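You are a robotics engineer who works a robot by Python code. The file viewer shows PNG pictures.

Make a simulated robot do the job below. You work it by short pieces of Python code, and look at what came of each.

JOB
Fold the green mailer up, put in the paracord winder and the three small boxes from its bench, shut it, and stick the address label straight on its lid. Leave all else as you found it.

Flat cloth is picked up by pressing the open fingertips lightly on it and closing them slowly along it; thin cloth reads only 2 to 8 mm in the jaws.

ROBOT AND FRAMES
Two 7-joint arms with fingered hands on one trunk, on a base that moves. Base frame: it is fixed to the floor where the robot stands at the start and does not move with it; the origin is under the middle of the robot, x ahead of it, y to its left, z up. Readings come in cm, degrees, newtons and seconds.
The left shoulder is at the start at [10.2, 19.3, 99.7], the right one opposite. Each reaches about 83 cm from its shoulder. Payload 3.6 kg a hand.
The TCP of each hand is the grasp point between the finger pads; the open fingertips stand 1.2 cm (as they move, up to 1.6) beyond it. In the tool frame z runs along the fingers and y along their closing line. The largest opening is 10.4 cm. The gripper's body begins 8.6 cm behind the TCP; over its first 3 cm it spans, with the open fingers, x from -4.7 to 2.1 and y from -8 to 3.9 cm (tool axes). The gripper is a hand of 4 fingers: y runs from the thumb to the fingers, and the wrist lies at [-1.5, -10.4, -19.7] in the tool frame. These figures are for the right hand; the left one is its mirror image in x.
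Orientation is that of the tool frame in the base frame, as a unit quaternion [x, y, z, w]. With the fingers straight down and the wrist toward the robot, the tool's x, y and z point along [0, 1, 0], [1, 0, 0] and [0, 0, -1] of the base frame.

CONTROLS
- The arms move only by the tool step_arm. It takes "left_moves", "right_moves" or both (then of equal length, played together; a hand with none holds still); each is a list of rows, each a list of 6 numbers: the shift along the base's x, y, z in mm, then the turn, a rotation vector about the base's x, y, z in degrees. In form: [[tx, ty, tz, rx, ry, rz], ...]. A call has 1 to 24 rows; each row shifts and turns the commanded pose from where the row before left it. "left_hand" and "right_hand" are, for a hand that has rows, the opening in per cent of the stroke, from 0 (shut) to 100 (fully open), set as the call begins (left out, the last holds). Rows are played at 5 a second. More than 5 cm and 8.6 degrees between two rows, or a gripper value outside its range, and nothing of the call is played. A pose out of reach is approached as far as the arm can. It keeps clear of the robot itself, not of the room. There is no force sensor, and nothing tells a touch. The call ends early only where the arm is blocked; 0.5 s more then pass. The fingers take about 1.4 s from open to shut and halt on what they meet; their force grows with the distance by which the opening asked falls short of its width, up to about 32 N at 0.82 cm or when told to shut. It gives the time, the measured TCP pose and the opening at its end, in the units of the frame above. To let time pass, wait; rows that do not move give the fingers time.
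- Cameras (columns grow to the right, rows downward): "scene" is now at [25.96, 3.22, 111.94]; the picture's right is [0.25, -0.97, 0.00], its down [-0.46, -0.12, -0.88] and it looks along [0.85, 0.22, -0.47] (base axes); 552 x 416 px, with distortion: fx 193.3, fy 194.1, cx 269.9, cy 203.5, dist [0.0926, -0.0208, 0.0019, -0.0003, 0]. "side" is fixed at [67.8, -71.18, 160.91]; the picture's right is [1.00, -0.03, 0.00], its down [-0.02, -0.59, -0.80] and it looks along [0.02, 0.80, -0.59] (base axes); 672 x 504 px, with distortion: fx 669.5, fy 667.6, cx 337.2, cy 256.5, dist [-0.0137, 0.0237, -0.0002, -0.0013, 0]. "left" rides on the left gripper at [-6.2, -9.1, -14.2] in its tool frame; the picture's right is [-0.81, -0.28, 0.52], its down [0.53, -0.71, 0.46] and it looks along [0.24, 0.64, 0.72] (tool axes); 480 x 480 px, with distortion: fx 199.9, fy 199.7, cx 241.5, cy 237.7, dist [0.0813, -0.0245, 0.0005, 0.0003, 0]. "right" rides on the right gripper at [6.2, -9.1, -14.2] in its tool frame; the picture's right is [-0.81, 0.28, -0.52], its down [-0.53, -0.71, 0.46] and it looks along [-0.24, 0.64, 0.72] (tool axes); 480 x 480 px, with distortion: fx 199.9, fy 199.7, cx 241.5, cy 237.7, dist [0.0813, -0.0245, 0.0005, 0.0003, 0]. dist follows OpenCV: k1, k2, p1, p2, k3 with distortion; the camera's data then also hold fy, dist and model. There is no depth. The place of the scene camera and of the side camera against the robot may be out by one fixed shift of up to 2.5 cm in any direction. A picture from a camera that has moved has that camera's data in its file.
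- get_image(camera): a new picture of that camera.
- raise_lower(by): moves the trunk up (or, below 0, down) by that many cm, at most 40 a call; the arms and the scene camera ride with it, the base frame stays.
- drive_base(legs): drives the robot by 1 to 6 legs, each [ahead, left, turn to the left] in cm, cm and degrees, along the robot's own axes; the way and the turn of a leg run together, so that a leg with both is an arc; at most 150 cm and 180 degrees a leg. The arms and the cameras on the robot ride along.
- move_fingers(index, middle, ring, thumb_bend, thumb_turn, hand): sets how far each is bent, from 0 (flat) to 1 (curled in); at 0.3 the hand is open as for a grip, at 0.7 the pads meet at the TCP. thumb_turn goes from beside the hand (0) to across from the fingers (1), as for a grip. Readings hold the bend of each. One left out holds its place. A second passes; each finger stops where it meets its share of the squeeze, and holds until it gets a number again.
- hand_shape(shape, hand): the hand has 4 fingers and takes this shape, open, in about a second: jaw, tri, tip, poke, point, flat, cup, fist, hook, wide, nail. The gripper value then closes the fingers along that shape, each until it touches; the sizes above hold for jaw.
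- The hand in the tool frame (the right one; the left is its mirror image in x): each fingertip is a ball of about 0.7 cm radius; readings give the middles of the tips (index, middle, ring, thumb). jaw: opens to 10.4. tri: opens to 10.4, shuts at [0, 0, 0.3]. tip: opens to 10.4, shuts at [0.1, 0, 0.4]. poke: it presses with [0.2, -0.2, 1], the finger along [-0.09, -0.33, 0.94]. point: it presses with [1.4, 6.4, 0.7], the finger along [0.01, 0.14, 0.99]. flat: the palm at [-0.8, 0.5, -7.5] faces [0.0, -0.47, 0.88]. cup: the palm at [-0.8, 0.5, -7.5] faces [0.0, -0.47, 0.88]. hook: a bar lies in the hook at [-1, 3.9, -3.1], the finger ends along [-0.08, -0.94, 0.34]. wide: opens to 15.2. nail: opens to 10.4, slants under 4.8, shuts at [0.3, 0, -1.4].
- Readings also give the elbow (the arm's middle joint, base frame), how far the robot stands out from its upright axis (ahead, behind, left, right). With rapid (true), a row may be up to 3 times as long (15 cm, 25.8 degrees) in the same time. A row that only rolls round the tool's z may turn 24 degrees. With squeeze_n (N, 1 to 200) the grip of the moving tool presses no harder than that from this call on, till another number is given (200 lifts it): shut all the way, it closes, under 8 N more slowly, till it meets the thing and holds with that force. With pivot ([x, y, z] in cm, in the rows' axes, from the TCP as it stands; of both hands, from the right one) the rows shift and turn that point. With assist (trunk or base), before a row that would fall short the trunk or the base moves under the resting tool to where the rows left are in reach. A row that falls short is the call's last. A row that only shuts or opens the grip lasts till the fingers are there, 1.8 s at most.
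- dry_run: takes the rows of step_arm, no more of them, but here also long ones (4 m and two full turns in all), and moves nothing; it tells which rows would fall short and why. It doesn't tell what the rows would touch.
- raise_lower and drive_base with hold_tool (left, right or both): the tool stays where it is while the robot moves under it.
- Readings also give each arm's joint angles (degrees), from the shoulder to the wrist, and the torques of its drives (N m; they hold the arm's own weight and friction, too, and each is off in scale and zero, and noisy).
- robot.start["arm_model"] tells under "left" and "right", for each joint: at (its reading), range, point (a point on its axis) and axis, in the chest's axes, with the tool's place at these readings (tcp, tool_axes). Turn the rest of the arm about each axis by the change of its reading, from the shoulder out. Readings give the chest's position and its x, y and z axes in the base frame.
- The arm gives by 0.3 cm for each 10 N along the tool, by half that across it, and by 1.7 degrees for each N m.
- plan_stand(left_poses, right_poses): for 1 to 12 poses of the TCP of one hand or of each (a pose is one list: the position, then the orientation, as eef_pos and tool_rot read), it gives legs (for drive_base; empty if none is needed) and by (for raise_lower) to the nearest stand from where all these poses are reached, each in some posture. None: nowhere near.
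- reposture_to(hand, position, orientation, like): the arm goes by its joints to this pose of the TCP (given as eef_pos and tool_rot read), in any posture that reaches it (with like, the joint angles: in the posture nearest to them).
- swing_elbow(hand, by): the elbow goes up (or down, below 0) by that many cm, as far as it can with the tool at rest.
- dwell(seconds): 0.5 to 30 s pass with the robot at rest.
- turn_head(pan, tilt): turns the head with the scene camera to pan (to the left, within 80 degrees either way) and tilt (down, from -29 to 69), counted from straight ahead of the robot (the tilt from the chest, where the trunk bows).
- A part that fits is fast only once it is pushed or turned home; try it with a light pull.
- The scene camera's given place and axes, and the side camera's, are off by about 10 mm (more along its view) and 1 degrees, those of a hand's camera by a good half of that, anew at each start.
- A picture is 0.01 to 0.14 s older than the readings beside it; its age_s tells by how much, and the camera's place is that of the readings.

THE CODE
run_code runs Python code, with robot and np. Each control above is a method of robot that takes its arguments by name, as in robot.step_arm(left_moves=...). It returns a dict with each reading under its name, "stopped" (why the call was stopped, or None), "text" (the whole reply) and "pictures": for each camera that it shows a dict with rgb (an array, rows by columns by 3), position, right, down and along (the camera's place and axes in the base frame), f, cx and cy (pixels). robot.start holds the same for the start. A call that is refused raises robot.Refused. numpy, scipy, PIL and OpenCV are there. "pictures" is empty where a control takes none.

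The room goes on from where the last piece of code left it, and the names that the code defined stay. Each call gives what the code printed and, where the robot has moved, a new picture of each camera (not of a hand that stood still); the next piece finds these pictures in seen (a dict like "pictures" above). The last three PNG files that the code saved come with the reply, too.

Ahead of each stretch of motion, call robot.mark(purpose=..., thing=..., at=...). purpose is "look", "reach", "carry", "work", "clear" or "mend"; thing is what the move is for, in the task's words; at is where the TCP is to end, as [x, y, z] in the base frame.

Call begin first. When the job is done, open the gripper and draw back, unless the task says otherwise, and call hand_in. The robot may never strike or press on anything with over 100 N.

Request:
begin()

```text
The code runs in /workdir/runs/start0.
t: 0.0
left_eef_pos: [37.13, 36.61, 107.15]
left_tool_rot: [0.707, 0.707, 0.0, 0.0]
left_width: 10.38
left_shape: jaw
left_bend: [0.3, 0.3, 0.3, 0.3, 0.97]
left_fingertips: [[-0.52, 5.82, 0.37], [1.16, 5.89, 0.38], [2.75, 6.03, -0.13], [0.04, -6.01, 0.19]]
left_joint angles: [49.0, 96.5, 44.9, 115.7, 103.7, -104.0, 31.2]
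left_joint torques: [6.42, 11.24, 4.07, -3.26, -0.15, 0.68, -0.14]
left_elbow: [11.04, 49.92, 105.8]
right_eef_pos: [41.97, 0.64, 102.49]
right_tool_rot: [0.707, 0.707, 0.001, 0.0]
right_width: 10.36
right_shape: jaw
right_bend: [0.3, 0.3, 0.3, 0.3, 0.97]
right_fingertips: [[0.6, 5.75, 0.31], [-1.09, 5.91, 0.43], [-2.8, 5.97, 0.05], [-0.03, -5.86, 0.26]]
right_joint angles: [149.3, 19.5, -63.7, 117.8, 85.9, -115.2, 94.0]
right_joint torques: [10.94, 0.76, 5.65, -2.7, -0.64, -0.1, 0.09]
right_elbow: [37.88, -27.28, 112.1]
trunk travel left (down, up): [-22.5, 31.1]
robot x, y, heading: [-0.15, 0.24, 0.0]
stands out: [49.6, 29.4, 56.7, 33.8]
chest position: [8.63, 0.03, 100.97]
chest axes: [[0.7872, 0.0, -0.6166], [0.0, 1.0, 0.0], [0.6166, 0.0, 0.7872]]
head pan, tilt: [14.7, 28.2]
at 0 s; pictures: scene, right, left, side
```

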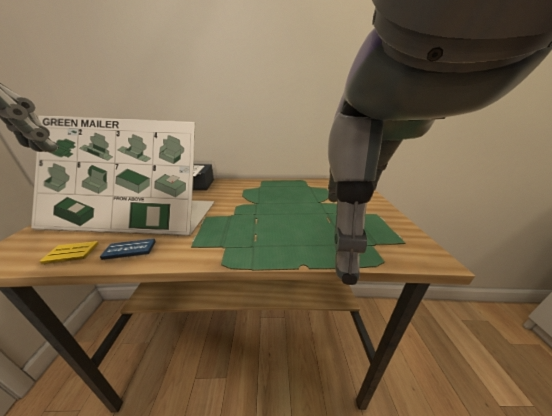

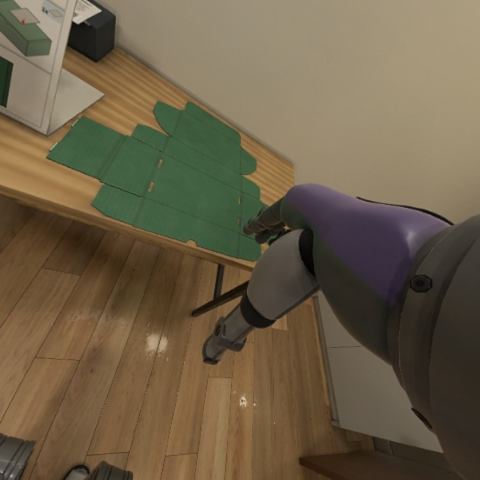

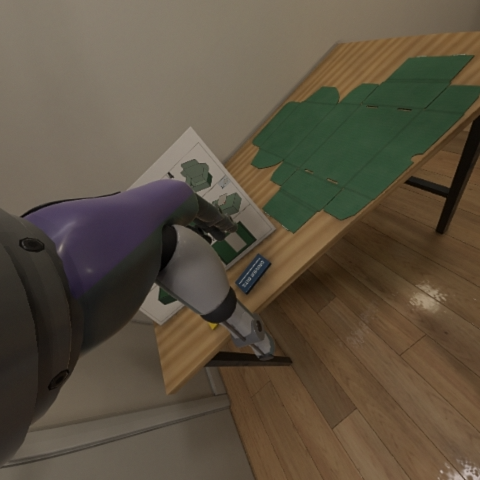

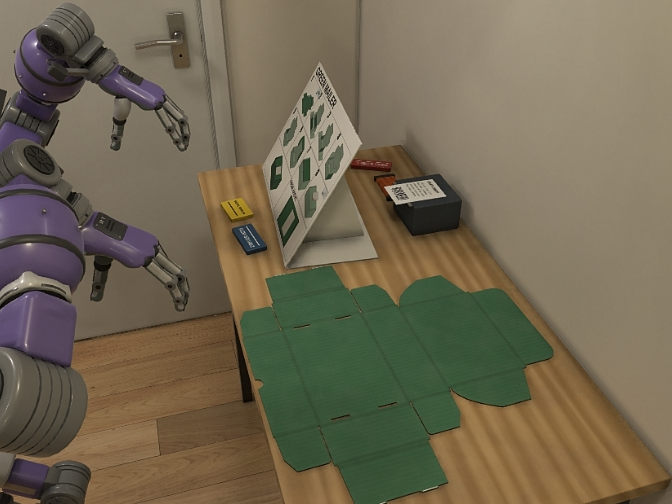

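```python
import cv2, os, json
from PIL import Image
print(os.getcwd())
st=robot.start
print(st.keys())
for k,v in st['pictures'].items():
    print(k,{a:(b if a!='rgb' else b.shape) for a,b in v.items()})
print(st['arm_model'])
def crop(pic,box,s,name):
    im=Image.fromarray(pic['rgb']).crop(box)
    im=im.resize((int(im.width*s),int(im.height*s)),Image.LANCZOS)
    im.save(name)
P=st['pictures']
crop(P['scene'],(20,105,220,275),6,'a.png')
crop(P['side'],(190,50,480,290),4,'b.png')
crop(P['side'],(220,250,580,504),3.4,'c.png')
```

```text
/workdir/runs/start0
dict_keys(['stopped', 'text', 't', 'left_eef_pos', 'left_tool_rot', 'left_width', 'left_shape', 'left_bend', 'left_fingertips', 'left_joint angles', 'left_joint torques', 'left_elbow', 'right_eef_pos', 'right_tool_rot', 'right_width', 'right_shape', 'right_bend', 'right_fingertips', 'right_joint angles', 'right_joint torques', 'right_elbow', 'trunk travel left (down, up)', 'robot x, y, heading', 'stands out', 'chest position', 'chest axes', 'head pan, tilt', 'pictures', 'arm_model'])
scene {'position': array([ 25.96,   3.22, 111.94]), 'right': array([ 0.2545, -0.9671,  0.    ]), 'down': array([-0.4572, -0.1203, -0.8812]), 'along': array([ 0.8522,  0.2242, -0.4728]), 'f': 193.3, 'cx': 269.9, 'cy': 203.5, 'fy': 194.1, 'dist': array([ 0.0926, -0.0208,  0.0019, -0.0003,  0.    ]), 'model': 'radial', 'age_s': 0.046, 'rgb': (416, 552, 3)}
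right {'position': array([ 32.99,   6.98, 116.67]), 'right': array([ 0.2736, -0.8113,  0.5167]), 'down': array([-0.7148, -0.531 , -0.4551]), 'along': array([ 0.6437, -0.2449, -0.7251]), 'f': 199.9, 'cx': 241.5, 'cy': 237.7, 'fy': 199.7, 'dist': array([ 0.0813, -0.0245,  0.0005,  0.0003,  0.    ]), 'model': 'radial', 'age_s': 0.049, 'rgb': (480, 480, 3)}
left {'position': array([ 28.01,  30.32, 121.41]), 'right': array([-0.276 , -0.8104, -0.5167]), 'down': array([-0.7133,  0.533 , -0.455 ]), 'along': array([ 0.6442,  0.243 , -0.7253]), 'f': 199.9, 'cx': 241.5, 'cy': 237.7, 'fy': 199.7, 'dist': array([ 0.0813, -0.0245,  0.0005,  0.0003,  0.    ]), 'model': 'radial', 'age_s': 0.034, 'rgb': (480, 480, 3)}
side {'position': array([ 67.8 , -71.18, 160.91]), 'right': array([ 0.9997, -0.0263,  0.    ]), 'down': array([-0.0156, -0.5935, -0.8047]), 'along': array([ 0.0212,  0.8044, -0.5937]), 'f': 669.5, 'cx': 337.2, 'cy': 256.5, 'fy': 667.6, 'dist': array([-0.0137,  0.0237, -0.0002, -0.0013,  0.    ]), 'model': 'radial', 'age_s': 0.094, 'rgb': (504, 672, 3)}
{'left': {'at': [48.97, 96.48, 44.89, 115.68, 103.67, -104.04, 31.19], 'range': [[-66.0, 170.0], [-23.0, 147.0], [-147.0, 147.0], [2.0, 144.0], [-164.0, 164.0], [-115.0, 115.0], [-172.0, 172.0]], 'point': [[2.0, 12.46, 0.0], [2.0, 19.26, 0.0], [1.2, 28.56, 0.69], [-0.84, 50.03, 5.21], [-1.34, 47.91, 14.63], [-1.74, 38.07, 31.56], [3.57, 38.07, 30.14]], 'axis': [[0.0, -1.0, 0.0], [0.6565, 0.0, 0.7544], [0.0851, -0.9936, -0.074], [0.9943, 0.0799, 0.0703], [0.0208, 0.5023, -0.8644], [-0.1335, -0.8555, -0.5003], [-0.9663, 0.0001, 0.2576]], 'slides': [False, False, False, False, False, False, False], 'tcp': [18.64, 36.57, 22.47], 'tool_axes': [[0.0001, 1.0, -0.0001], [0.7872, 0.0, 0.6167], [0.6167, -0.0001, -0.7872]]}, 'right': {'at':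 [149.31, 19.48, -63.73, 117.81, 85.86, -115.16, 94.0], 'range': [[-66.0, 170.0], [-23.0, 147.0], [-147.0, 147.0], [2.0, 144.0], [-164.0, 164.0], [-115.0, 115.0], [-172.0, 172.0]], 'point': [[2.0, -12.46, 0.0], [2.0, -19.26, 0.0], [6.5, -22.38, 7.59], [16.35, -27.2, 26.7], [13.35, -18.59, 29.9], [5.01, -0.9, 30.86], [10.32, -0.9, 29.45]], 'axis': [[0.0, -1.0, 0.0], [0.8599, 0.0, -0.5104], [0.4812, -0.3335, 0.8107], [-0.8464, -0.4173, 0.3308], [-0.4262, 0.9033, 0.0491], [0.2573, 0.069, 0.9639], [0.9662, -0.0009, -0.2579]], 'slides': [False, False, False, False, False, False, False], 'tcp': [25.39, 0.59, 21.77], 'tool_axes': [[0.0011, 1.0, 0.0005], [0.7874, -0.0011, 0.6164], [0.6164, -0.0002, -0.7874]]}}
at 0 s; pictures: a.png, b.png, c.png
```

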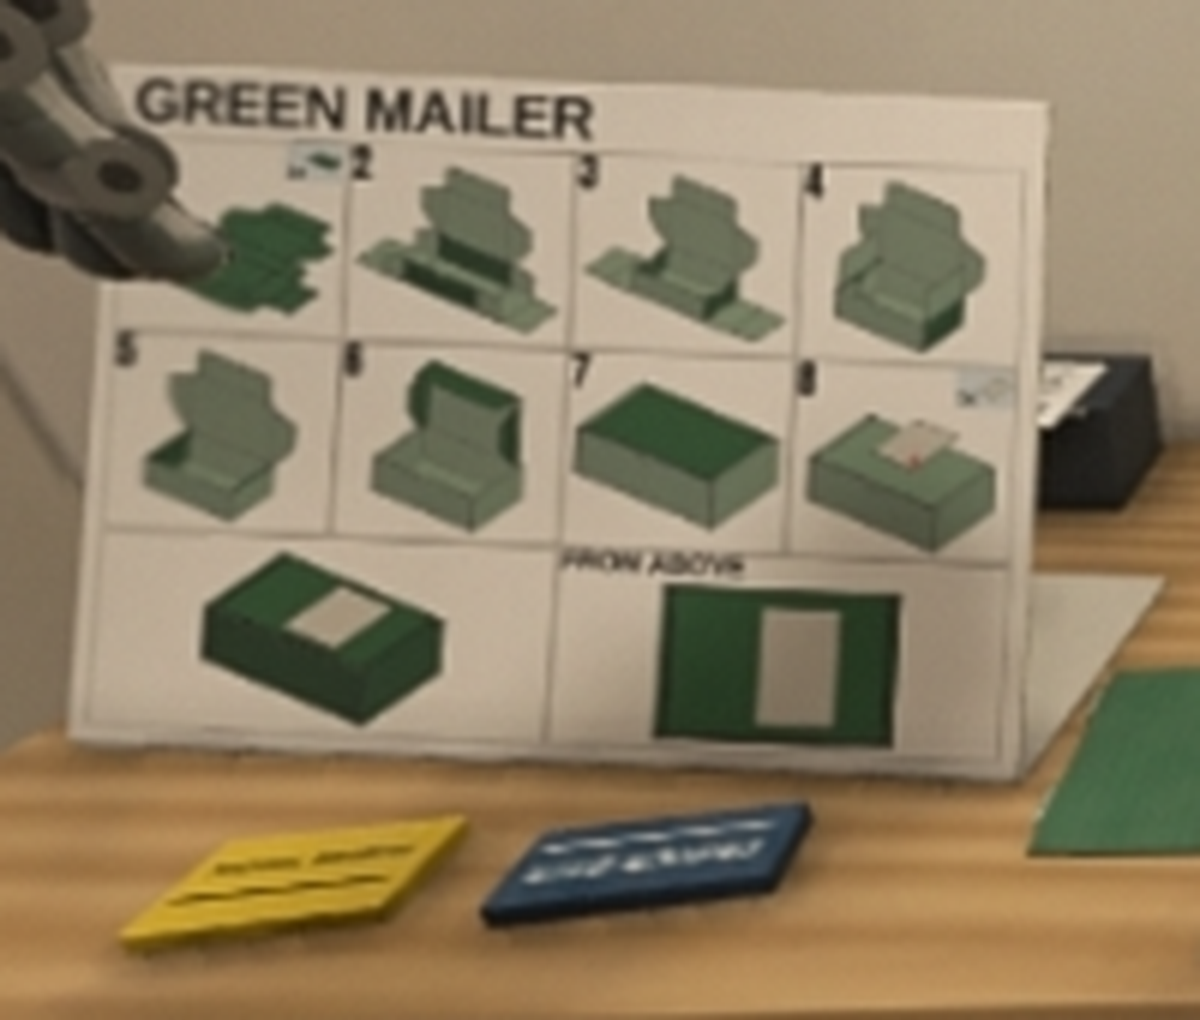

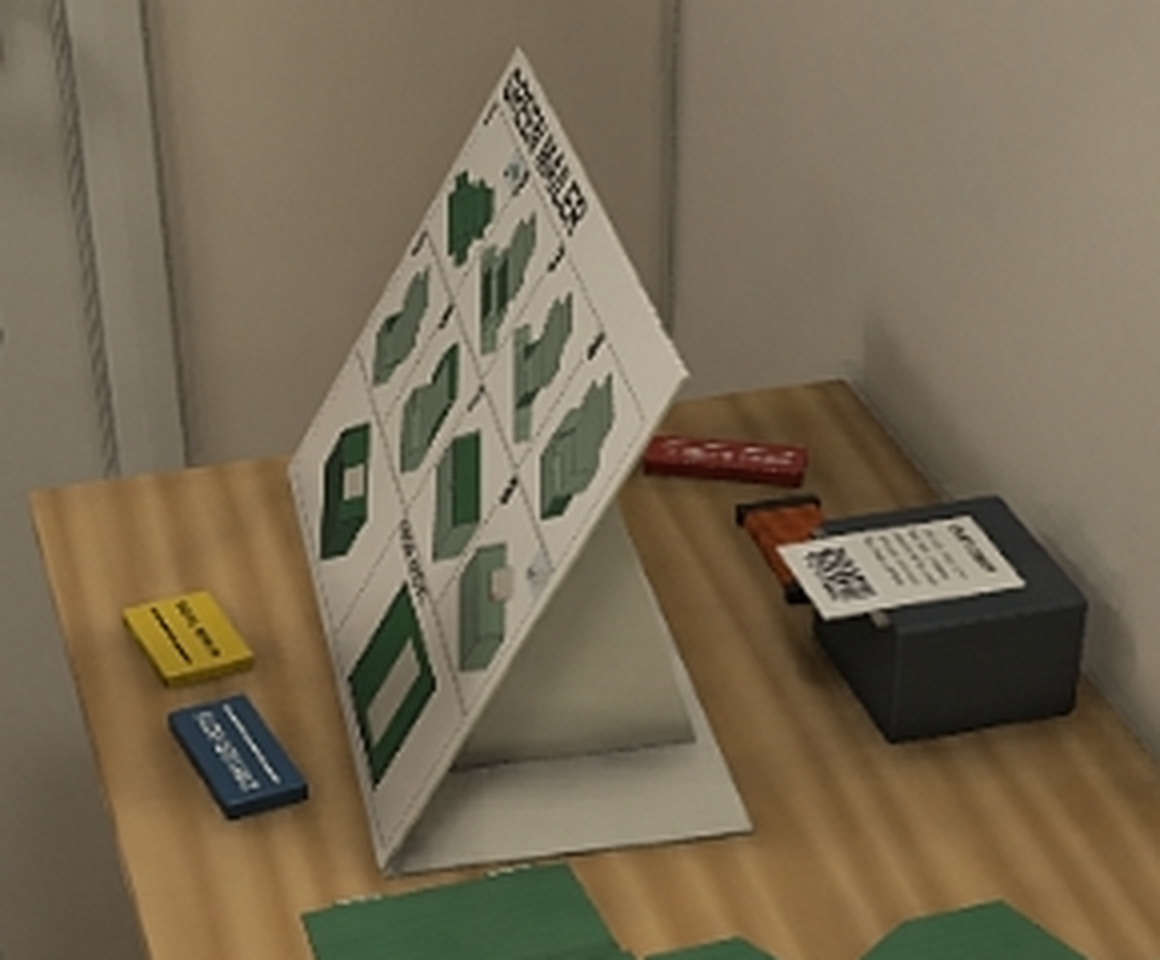

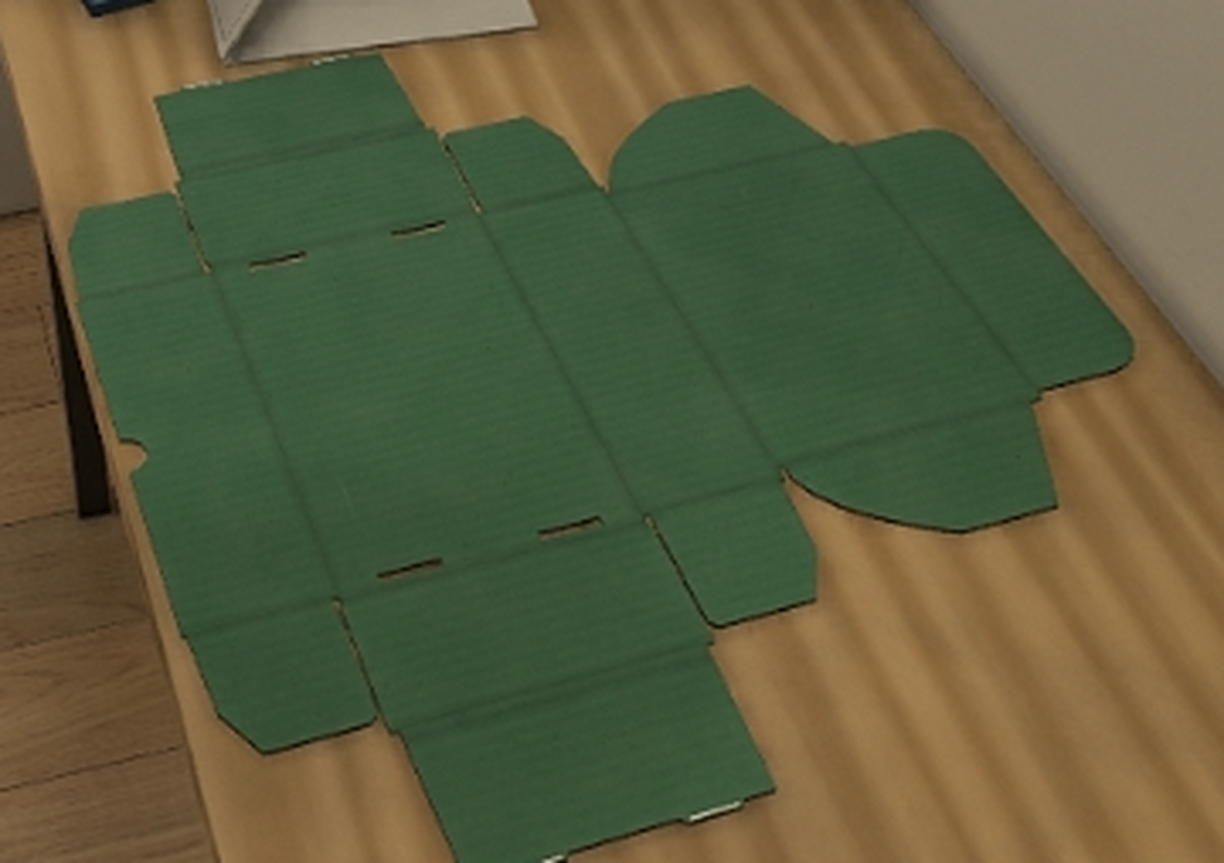

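```python
from PIL import ImageDraw
def gcrop(pic,box,s,name,step=20,marks=None):
    im=Image.fromarray(pic['rgb']).crop(box)
    im=im.resize((int(im.width*s),int(im.height*s)),Image.BICUBIC)
    d=ImageDraw.Draw(im)
    if step:
        for x in range((box[0]//step+1)*step,box[2],step):
            X=(x+0.5-box[0])*s; d.line([(X,0),(X,8)],fill=(255,255,0)); d.text((X+2,8),str(x),fill=(255,255,0))
        for y in range((box[1]//step+1)*step,box[3],step):
            Y=(y+0.5-box[1])*s; d.line([(0,Y),(8,Y)],fill=(255,255,0)); d.text((10,Y-5),str(y),fill=(255,255,0))
    if marks is not None:
        for m in marks:
            X=(m[0]+0.5-box[0])*s;Y=(m[1]+0.5-box[1])*s
            d.ellipse([X-3,Y-3,X+3,Y+3],outline=(255,0,0))
    im.save(name)
gcrop(P['scene'],(180,165,420,285),6,'a.png')
gcrop(P['right'],(35,85,285,275),5,'b.png')
gcrop(P['left'],(230,30,480,300),5,'c.png')
```

```text
at 0 s; pictures: a.png, b.png, c.png
```

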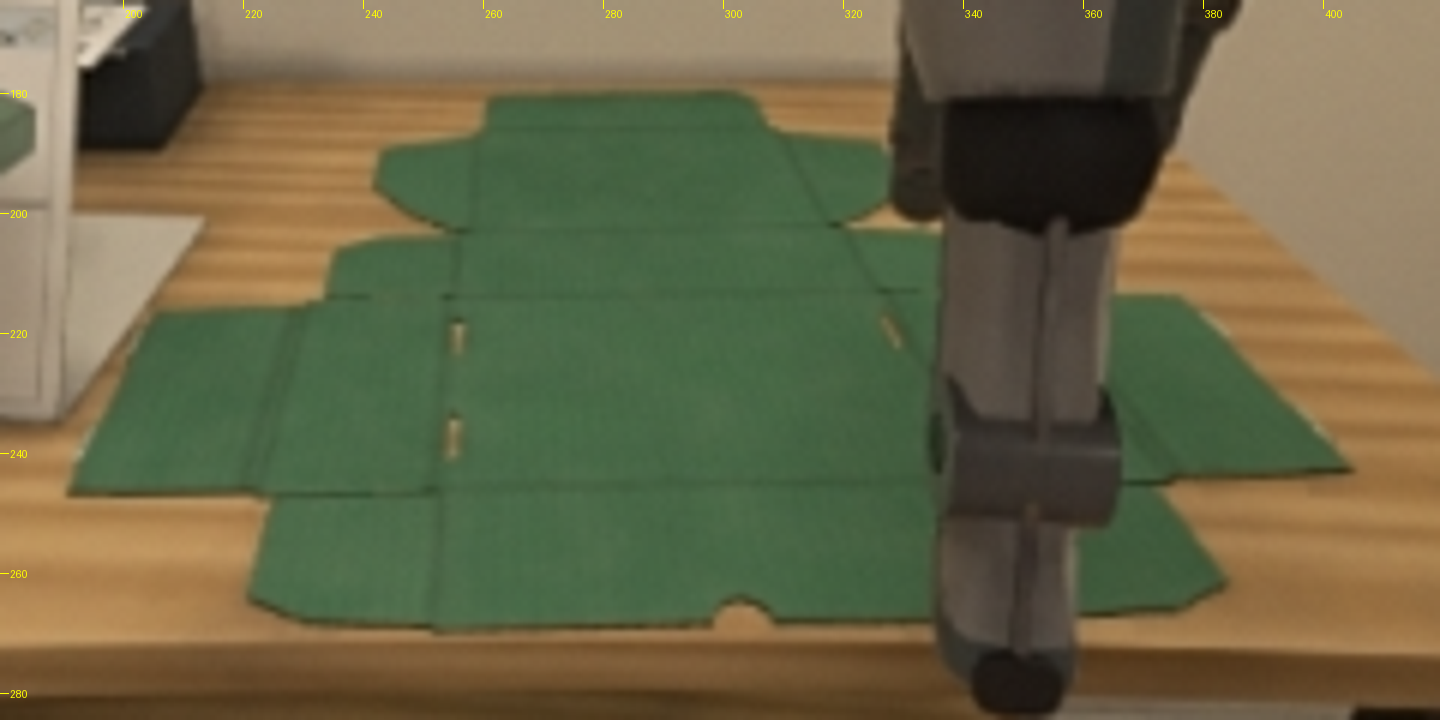

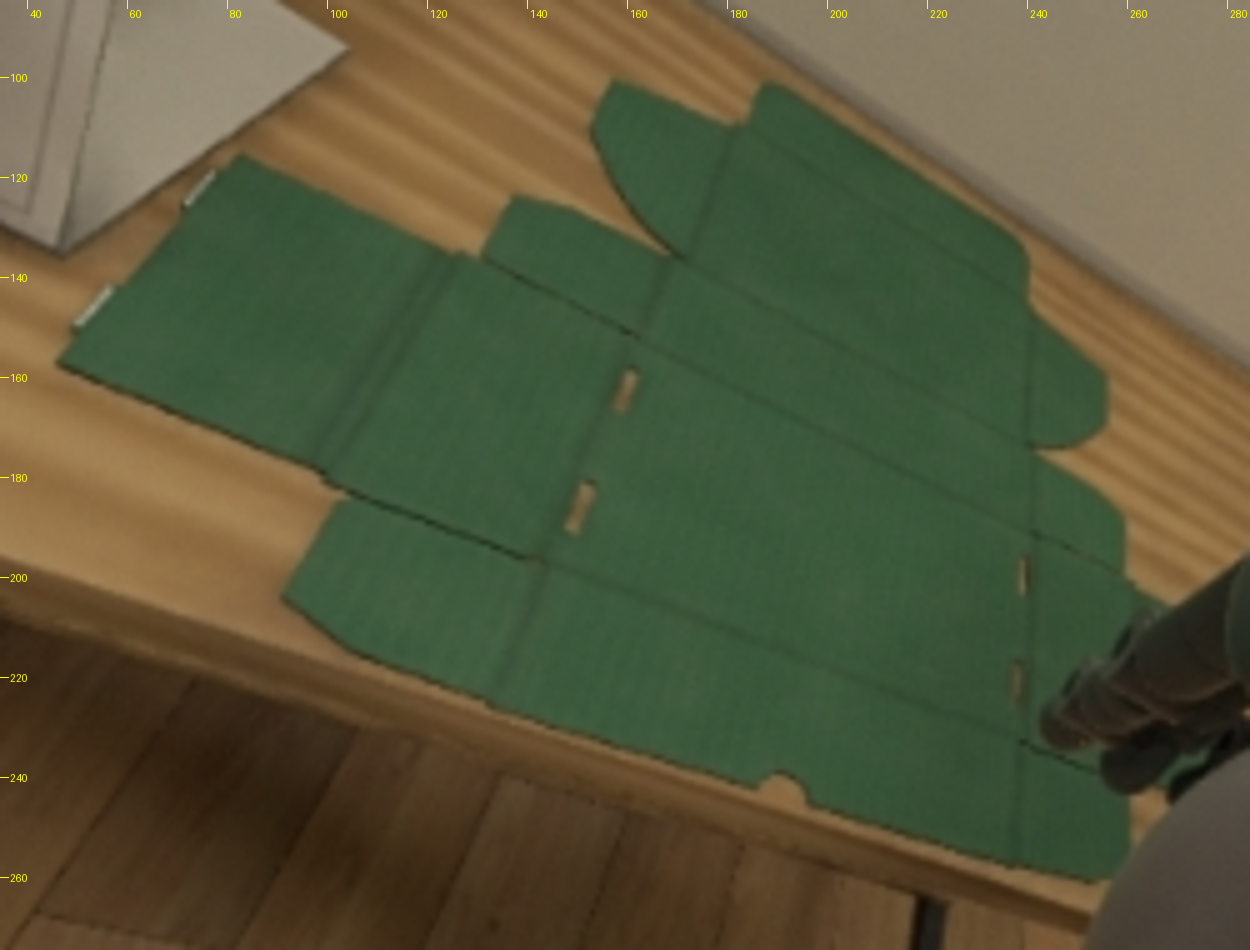

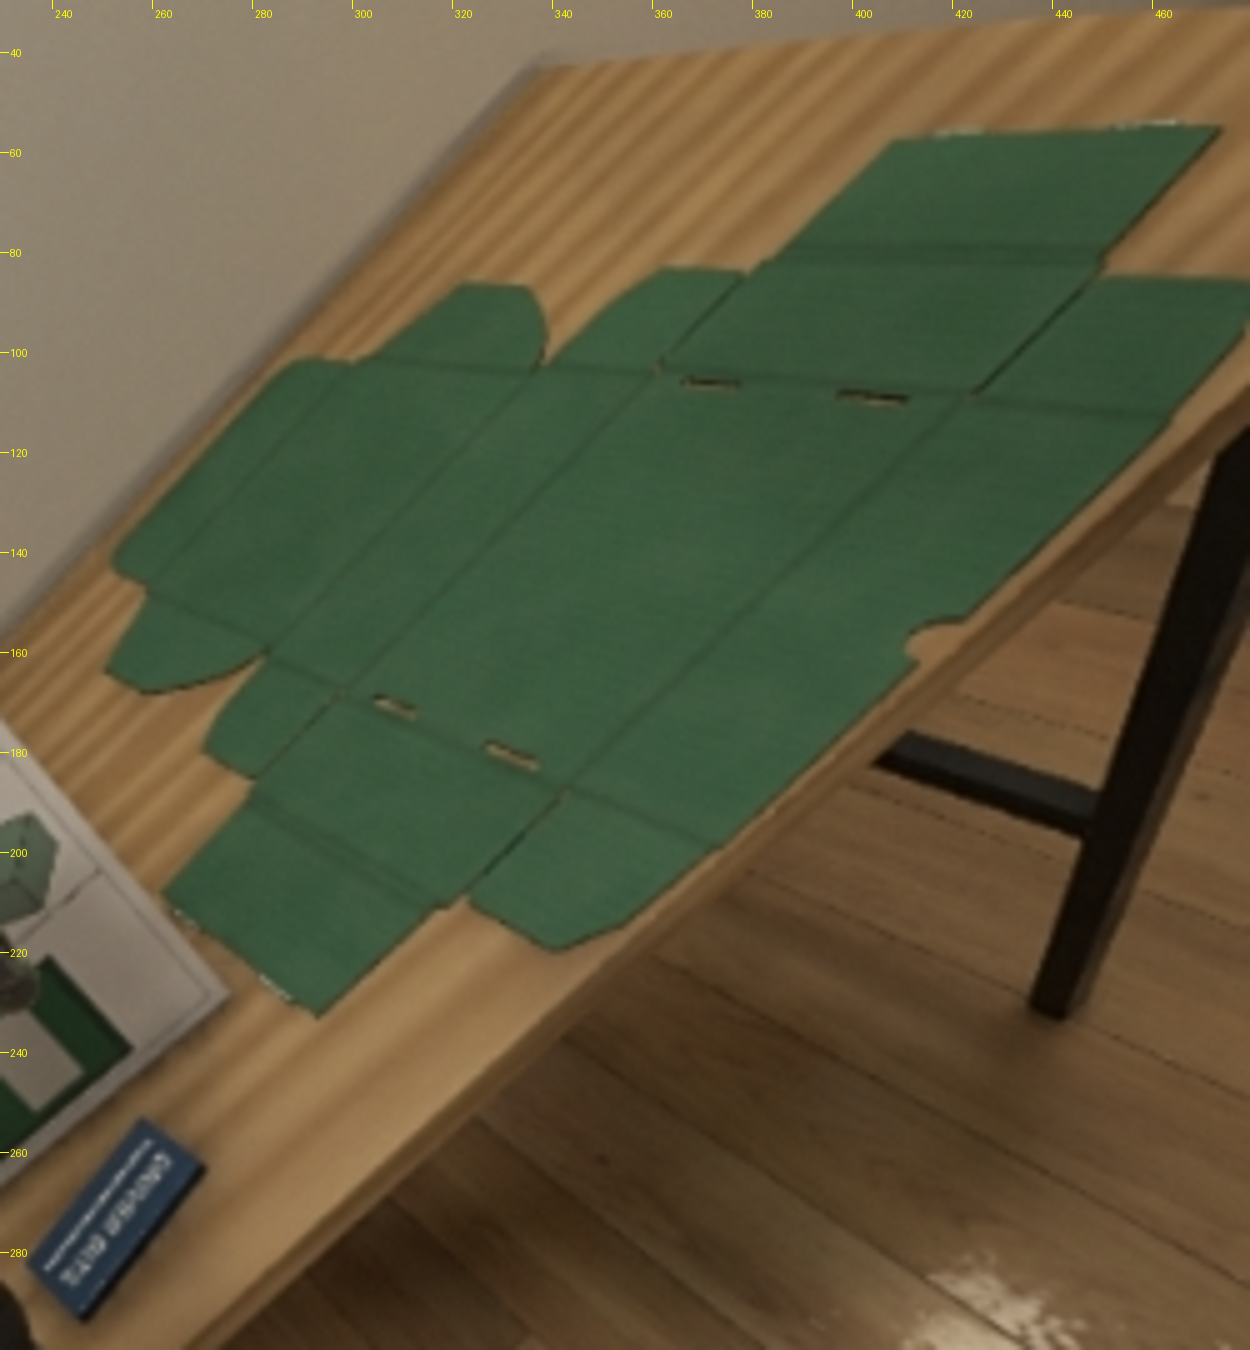

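```python
from scipy.spatial.transform import Rotation as Rot
from scipy.optimize import least_squares
np.set_printoptions(precision=2,suppress=True,linewidth=160)
def camR(p): 
    R=np.array([p['right'],p['down'],p['along']]).T
    u,s,vt=np.linalg.svd(R); return u@vt
CORR={k:np.zeros(6) for k in ['scene','side','left','right']}
def campose(p,name,c=None):
    if c is None: c=CORR[name]
    R=camR(p)
    return p['position']+R@c[:3], R@Rot.from_rotvec(np.radians(c[3:])).as_matrix()
def proj(p,name,X,c=None):
    t,R=campose(p,name,c)
    Y=(np.atleast_2d(X)-t)@R
    x=Y[:,0]/Y[:,2];y=Y[:,1]/Y[:,2]
    k1,k2,p1,p2,k3=p['dist'];r2=x*x+y*y
    g=1+k1*r2+k2*r2**2+k3*r2**3
    xd=x*g+2*p1*x*y+p2*(r2+2*x*x); yd=y*g+p1*(r2+2*y*y)+2*p2*x*y
    return np.stack([p['f']*xd+p['cx'],p['fy']*yd+p['cy']],1)
def ray(p,name,uv,c=None):
    t,R=campose(p,name,c)
    K=np.array([[p['f'],0,p['cx']],[0,p['fy'],p['cy']],[0,0,1]])
    n=cv2.undistortPointsIter(np.array(uv,float).reshape(-1,1,2),K,np.array(p['dist']),None,None,(3,100,1e-9)).reshape(-1,2)
    d=np.c_[n,np.ones(len(n))]@R.T
    return t,d/np.linalg.norm(d,axis=1)[:,None]
def onz(p,name,uv,z):
    t,d=ray(p,name,uv); return t+d*((z-t[2])/d[:,2])[:,None]
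def tri(obs):
    A=np.zeros((3,3));b=np.zeros(3)
    for p,name,uv in obs:
        t,d=ray(p,name,uv);d=d[0];M=np.eye(3)-np.outer(d,d);A+=M;b+=M@t
    X=np.linalg.solve(A,b)
    return X,[float(np.linalg.norm(proj(p,n,X)[0]-uv).round(1)) for p,n,uv in obs]
def uc(box,s,pt): return np.array([box[0]+pt[0]/s-0.5,box[1]+pt[1]/s-0.5])
O={'scene':((180,165),6,dict(sLF=(453,438),sLB=(458,335),sRB=(892,332),iLF=(67,494),iLB=(155,312),iRF=(1354,469),iRB=(1182,296),footB=(205,217),footF=(55,422),notch=(742,597),wL=(382,150),eLF=(248,597))),
'right':((35,85),5,dict(sLF=(580,508),sLB=(626,390),sRF=(1018,683),sRB=(1024,575),iLF=(56,362),iLB=(241,153),footB=(351,47),footF=(62,259),notch=(782,771),wL=(613,78),eLF=(281,597))),
'left':((230,30),5,dict(sLF=(511,755),sLB=(395,707),sRF=(872,397),sRB=(711,383),iLF=(318,1018),iLB=(161,890),iRF=(1223,126),iRB=(892,141),footF=(231,994),notch=(906,640),wL=(104,671),eLF=(556,951),wR=(461,284))),
'side':((220,250),3.4,dict(sLF=(278,261),sLB=(418,229),sRF=(409,569),sRB=(570,528),iLF=(154,97),iLB=(381,54),iRB=(776,791),footB=(538,27),footF=(225,65),notch=(146,455),wL=(750,85),eLF=(79,210),wR=(1057,506)))}
obs0={}
for c,(b,s,dd) in O.items():
    for k,v in dd.items(): obs0.setdefault(k,[]).append((P[c],c,uc(b,s,v)))
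X0={}
for k,v in obs0.items():
    X0[k],e=tri(v); print(k,X0[k],e)
names=list(obs0); cams=['scene','side','left','right']
sig={'scene':(1.3,1.0),'side':(1.3,1.0),'left':(0.4,0.5),'right':(0.4,0.5)}
def res(v):
    r=[];cs={c:v[6*i:6*i+6] for i,c in enumerate(cams)}
    z=v[24]
    for j,k in enumerate(names):
        X=np.r_[v[25+2*j:27+2*j],z]
        for p,n,uv in obs0[k]: r+=list((proj(p,n,X,cs[n])[0]-uv)/0.5)
    for c in cams: r+=list(cs[c][:3]/sig[c][0])+list(cs[c][3:]/sig[c][1])
    return np.array(r)
v0=np.r_[np.zeros(24),75,np.concatenate([X0[k][:2] for k in names])]
s=least_squares(res,v0,loss='soft_l1')
print(s.cost,s.x[24])
for i,c in enumerate(cams): CORR[c]=s.x[6*i:6*i+6]; print(c,CORR[c])
for j,k in enumerate(names): print(k,s.x[25+2*j:27+2*j])
cov=np.linalg.inv(s.jac.T@s.jac); print(np.sqrt(np.diag(cov))[24:29])
```

```text
sLF [63.68 17.39 80.39] [1.0, 3.1, 1.1, 0.9]
sLB [71.07 19.59 80.53] [0.9, 2.7, 0.9, 1.0]
sRB [77.31 -1.14 80.39] [0.2, 2.1, 2.9, 1.2]
iLF [56.48 31.41 80.45] [2.2, 5.0, 0.1, 0.9]
iLB [69.44 35.12 80.59] [0.9, 4.4, 0.8, 1.3]
iRF [ 69.95 -17.94  81.88] [0.7, 0.9]
iRB [ 84.6  -15.5   80.57] [1.4, 2.0, 0.9]
footB [78.9  37.58 80.66] [0.9, 2.6, 1.7]
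footF [60.4  34.46 80.46] [1.3, 4.3, 0.7, 1.3]
notch [57.67  4.41 80.12] [2.2, 3.7, 2.0, 2.0]
wL [90.53 31.34 80.68] [0.7, 2.5, 0.6, 0.9]
eLF [53.03 21.68 80.49] [2.3, 4.5, 0.2, 1.0]
sRF [69.85 -3.33 80.35] [2.2, 3.3, 1.2]
wR [100.06  -0.87  80.84] [0.4, 0.9]
16.52077439352957 80.0788417170014
scene [-1.   -0.07 -0.64 -0.43  0.58 -0.1 ]
side [-0.51 -0.33 -0.27 -0.12  0.23  0.14]
left [ 0.1   0.11  0.22 -0.44 -0.16 -0.02]
right [ 0.2  -0.09 -0.04 -0.22  0.26 -0.48]
sLF [63.62 17.61]
sLB [71.1  19.84]
sRB [77.33 -1.06]
iLF [56.39 31.73]
iLB [69.49 35.54]
iRF [ 71.52 -19.1 ]
iRB [ 84.59 -15.3 ]
footB [79.04 37.9 ]
footF [60.31 34.74]
notch [57.48  4.6 ]
wL [90.77 31.73]
eLF [52.93 21.96]
sRF [69.85 -3.26]
wR [100.24  -0.37]
[0.61 0.51 0.39 0.59 0.43]
at 0 s; pictures: none, as the robot has not moved
```

```python
def topview(p,name,z,org,ang,ur,vr,s=20,fn=None,grid=5,marks=None):
    # u up, v to the left
    a=np.radians(ang);U=np.array([np.cos(a),np.sin(a),0]);V=np.array([-np.sin(a),np.cos(a),0])
    us=np.arange(ur[1],ur[0],-1/s);vs=np.arange(vr[1],vr[0],-1/s)
    uu,vv=np.meshgrid(us,vs,indexing='ij')
    X=np.array([org[0],org[1],z])+uu.reshape(-1,1)*U+vv.reshape(-1,1)*V
    uv=proj(p,name,X).reshape(len(us),len(vs),2).astype(np.float32)
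    t,R=campose(p,name); Y=(X-t)@R; bad=((Y[:,2]<=0)|(np.hypot(Y[:,0],Y[:,1])>1.9*Y[:,2])).reshape(len(us),len(vs)); uv[bad]=-10
    im=cv2.remap(p['rgb'],uv[...,0],uv[...,1],cv2.INTER_CUBIC)
    im=Image.fromarray(im);d=ImageDraw.Draw(im)
    if grid:
        for u in np.arange(np.ceil(ur[0]/grid)*grid,ur[1],grid):
            d.text((2,(ur[1]-u)*s-5),'%g'%u,fill=(255,255,0))
            for v in np.arange(np.ceil(vr[0]/grid)*grid,vr[1],grid):
                x=(vr[1]-v)*s;y=(ur[1]-u)*s; d.line([(x-3,y),(x+3,y)],fill=(255,255,0));d.line([(x,y-3),(x,y+3)],fill=(255,255,0))
        for v in np.arange(np.ceil(vr[0]/grid)*grid,vr[1],grid): d.text(((vr[1]-v)*s-5,2),'%g'%v,fill=(255,255,0))
    if fn: im.save(fn)
    return im
ZB=80.08
c0=np.mean([[63.62,17.61],[71.1,19.84],[77.33,-1.06],[69.85,-3.26]],0);print(c0)
topview(P['side'],'side',ZB,c0,16.55,(-20,42),(-32,32),20,'a.png')
topview(P['side'],'side',ZB,(0,0),0,(40,125),(-50,100),10,'b.png',grid=10)
topview(P['left'],'left',ZB,c0,16.55,(-20,42),(-32,32),20,'c.png')
```

```text
[70.47  8.28]
at 0 s; pictures: a.png, b.png, c.png
```

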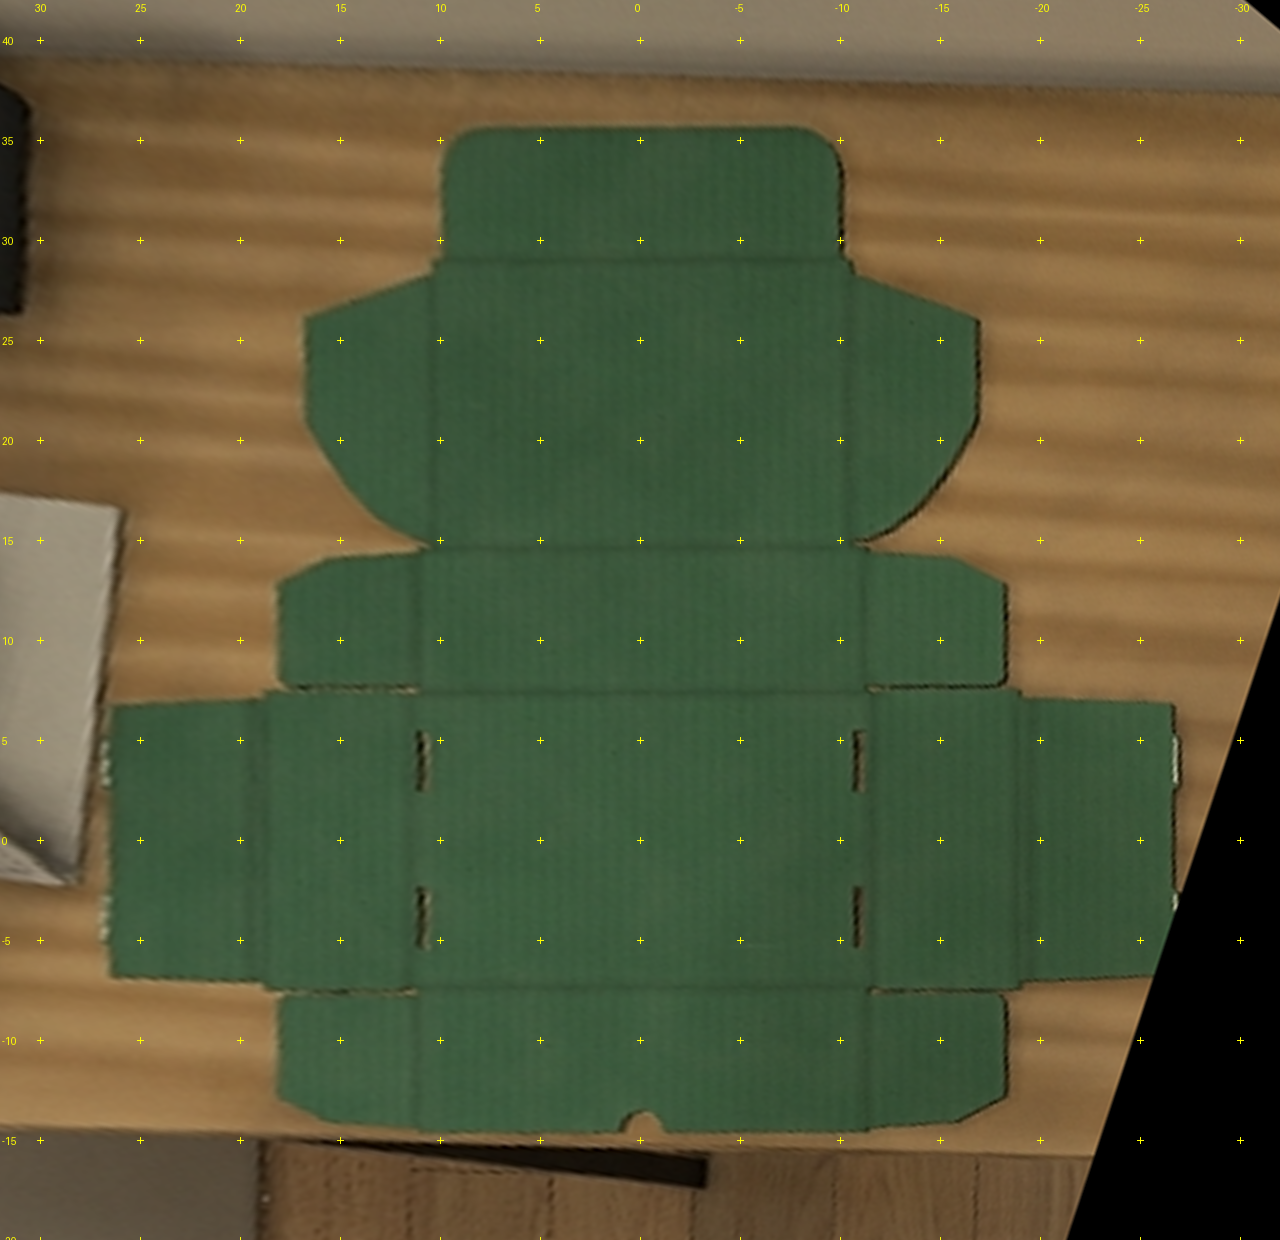

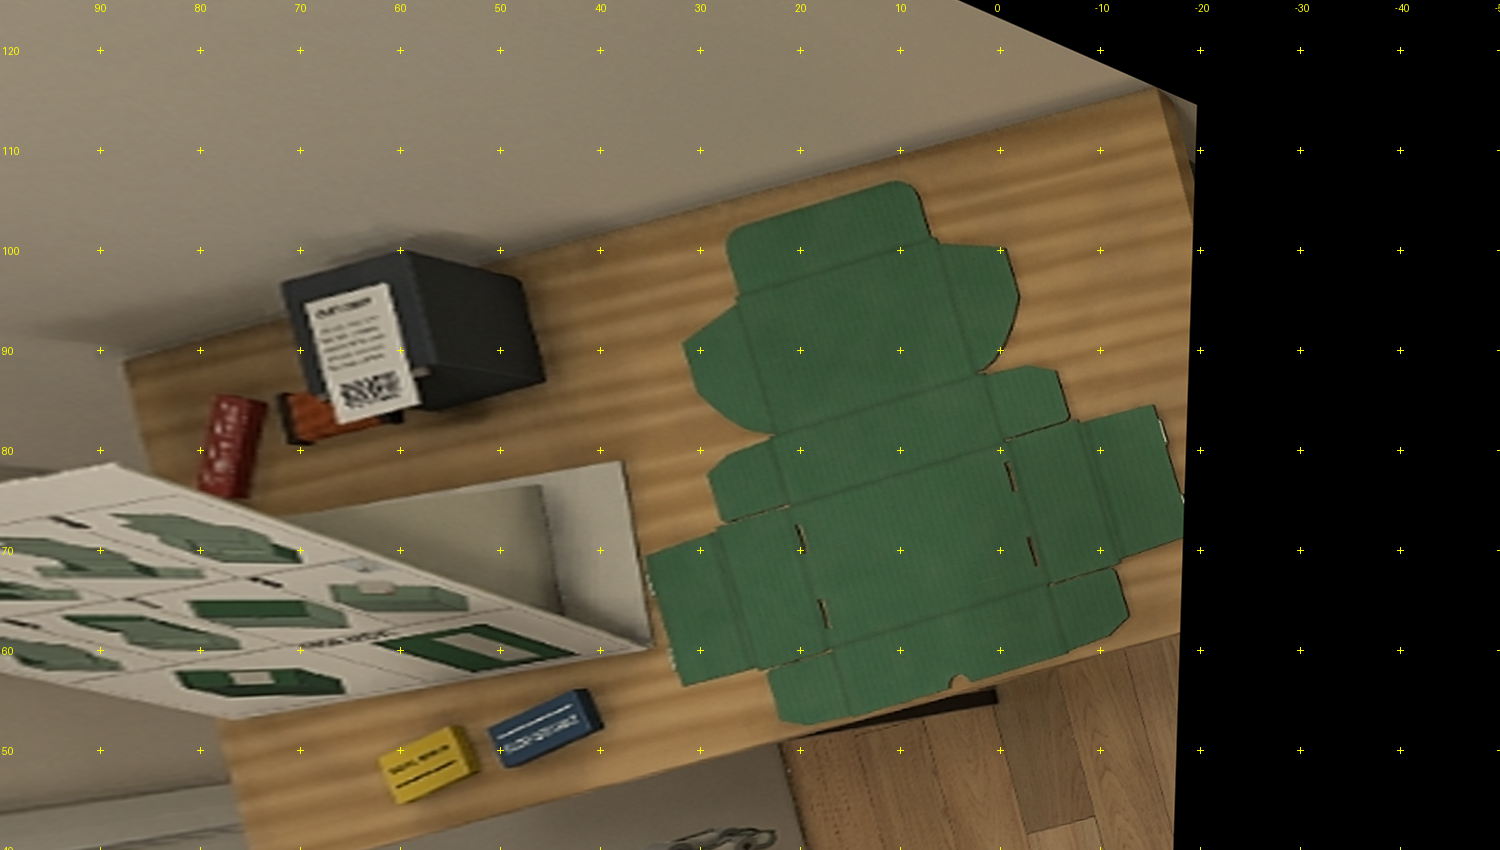

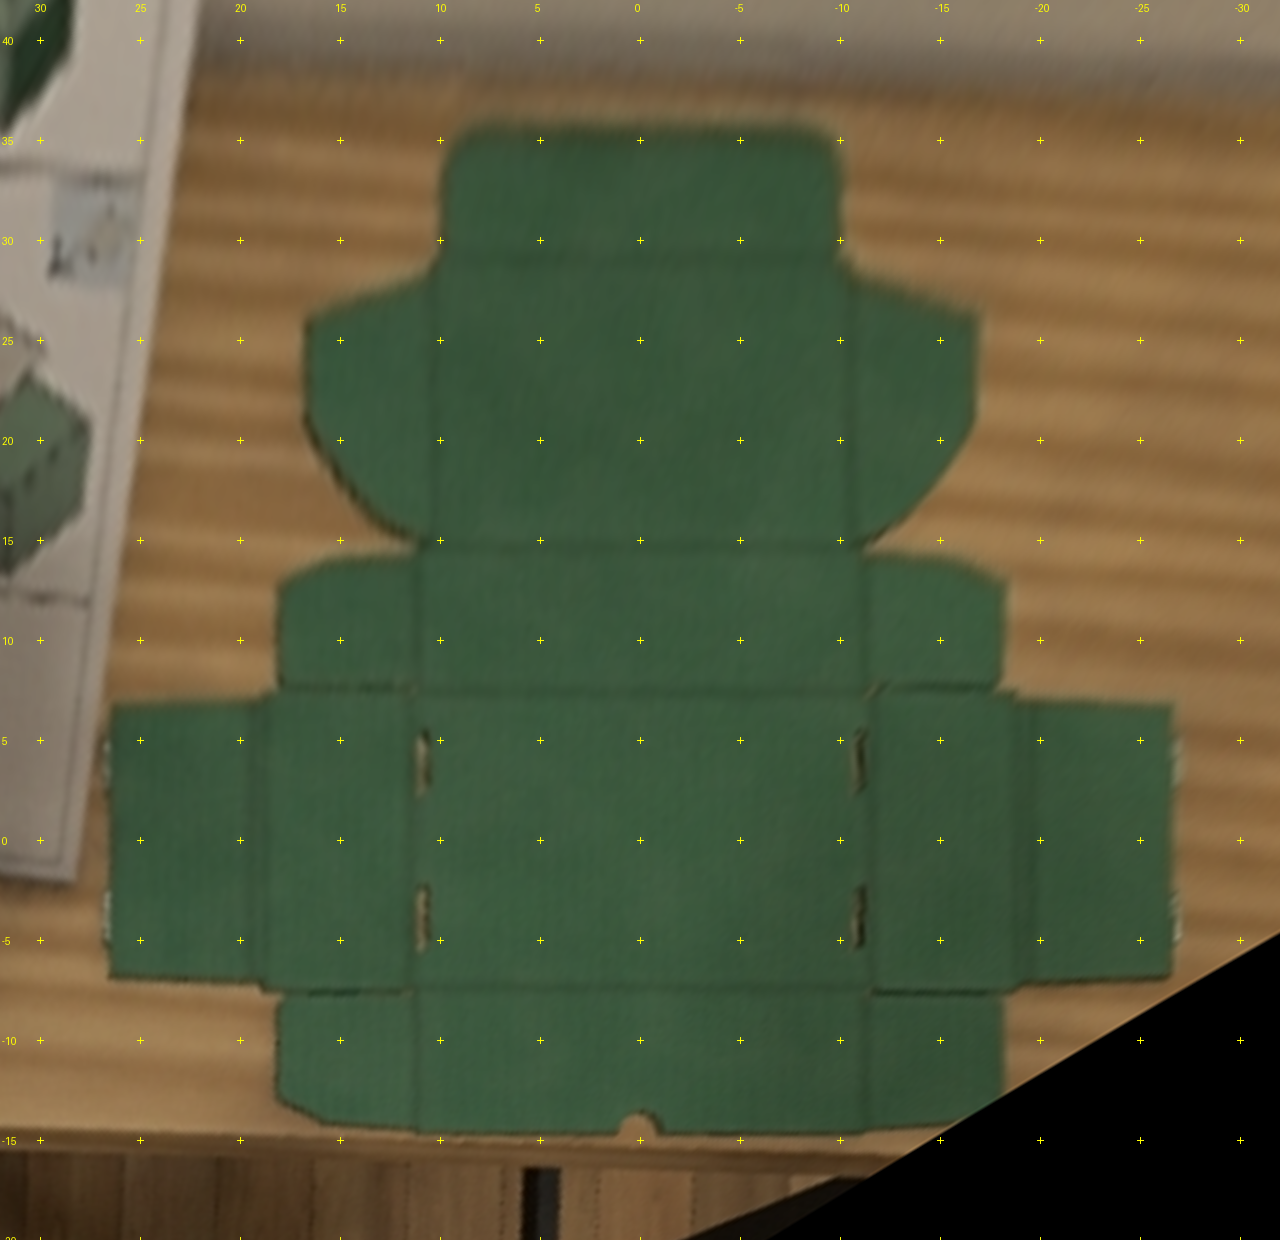

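```python
gcrop(P['side'],(60,50,220,170),8,'a.png')
gcrop(P['side'],(60,195,220,325),8,'b.png')
gcrop(P['right'],(180,170,400,380),6,'c.png')
print([m for m in dir(robot) if not m.startswith('_')])
# card corners
for nm,a,b in [('card top right',uc((20,105),6,(1048,102)),uc((190,50),4,(688,376))),('card top left',uc((20,105),6,(108,66)),uc((190,50),4,(518,46))),('card bot left',uc((20,105),6,(68,740)),uc((190,50),4,(289,470)))]:
    print(nm,tri([(P['scene'],'scene',a),(P['side'],'side',b)]))
print(onz(P['scene'],'scene',[(472,278),(0,277),(0,241),(30,228)],79.8))
print(onz(P['side'],'side',[(198,173),(401,145),(278,495),(660,490)],79.8))
```

```text
['Refused', 'start']
card top right (array([ 75.07,  37.45, 106.03]), [0.1, 0.2])
card top left (array([ 67.95,  78.3 , 106.02]), [2.0, 1.5])
card bot left (array([53.31, 74.92, 80.68]), [1.2, 1.0])
[[ 63.59 -27.94  79.8 ]
 [ 40.9   61.92  79.8 ]
 [ 48.44  76.47  79.8 ]
 [ 53.85  76.41  79.8 ]]
[[ 37.59  74.43  79.8 ]
 [ 89.15  87.9   79.8 ]
 [ 60.86 -16.43  79.8 ]
 [114.03 -17.35  79.8 ]]
at 0 s; pictures: a.png, b.png, c.png
```

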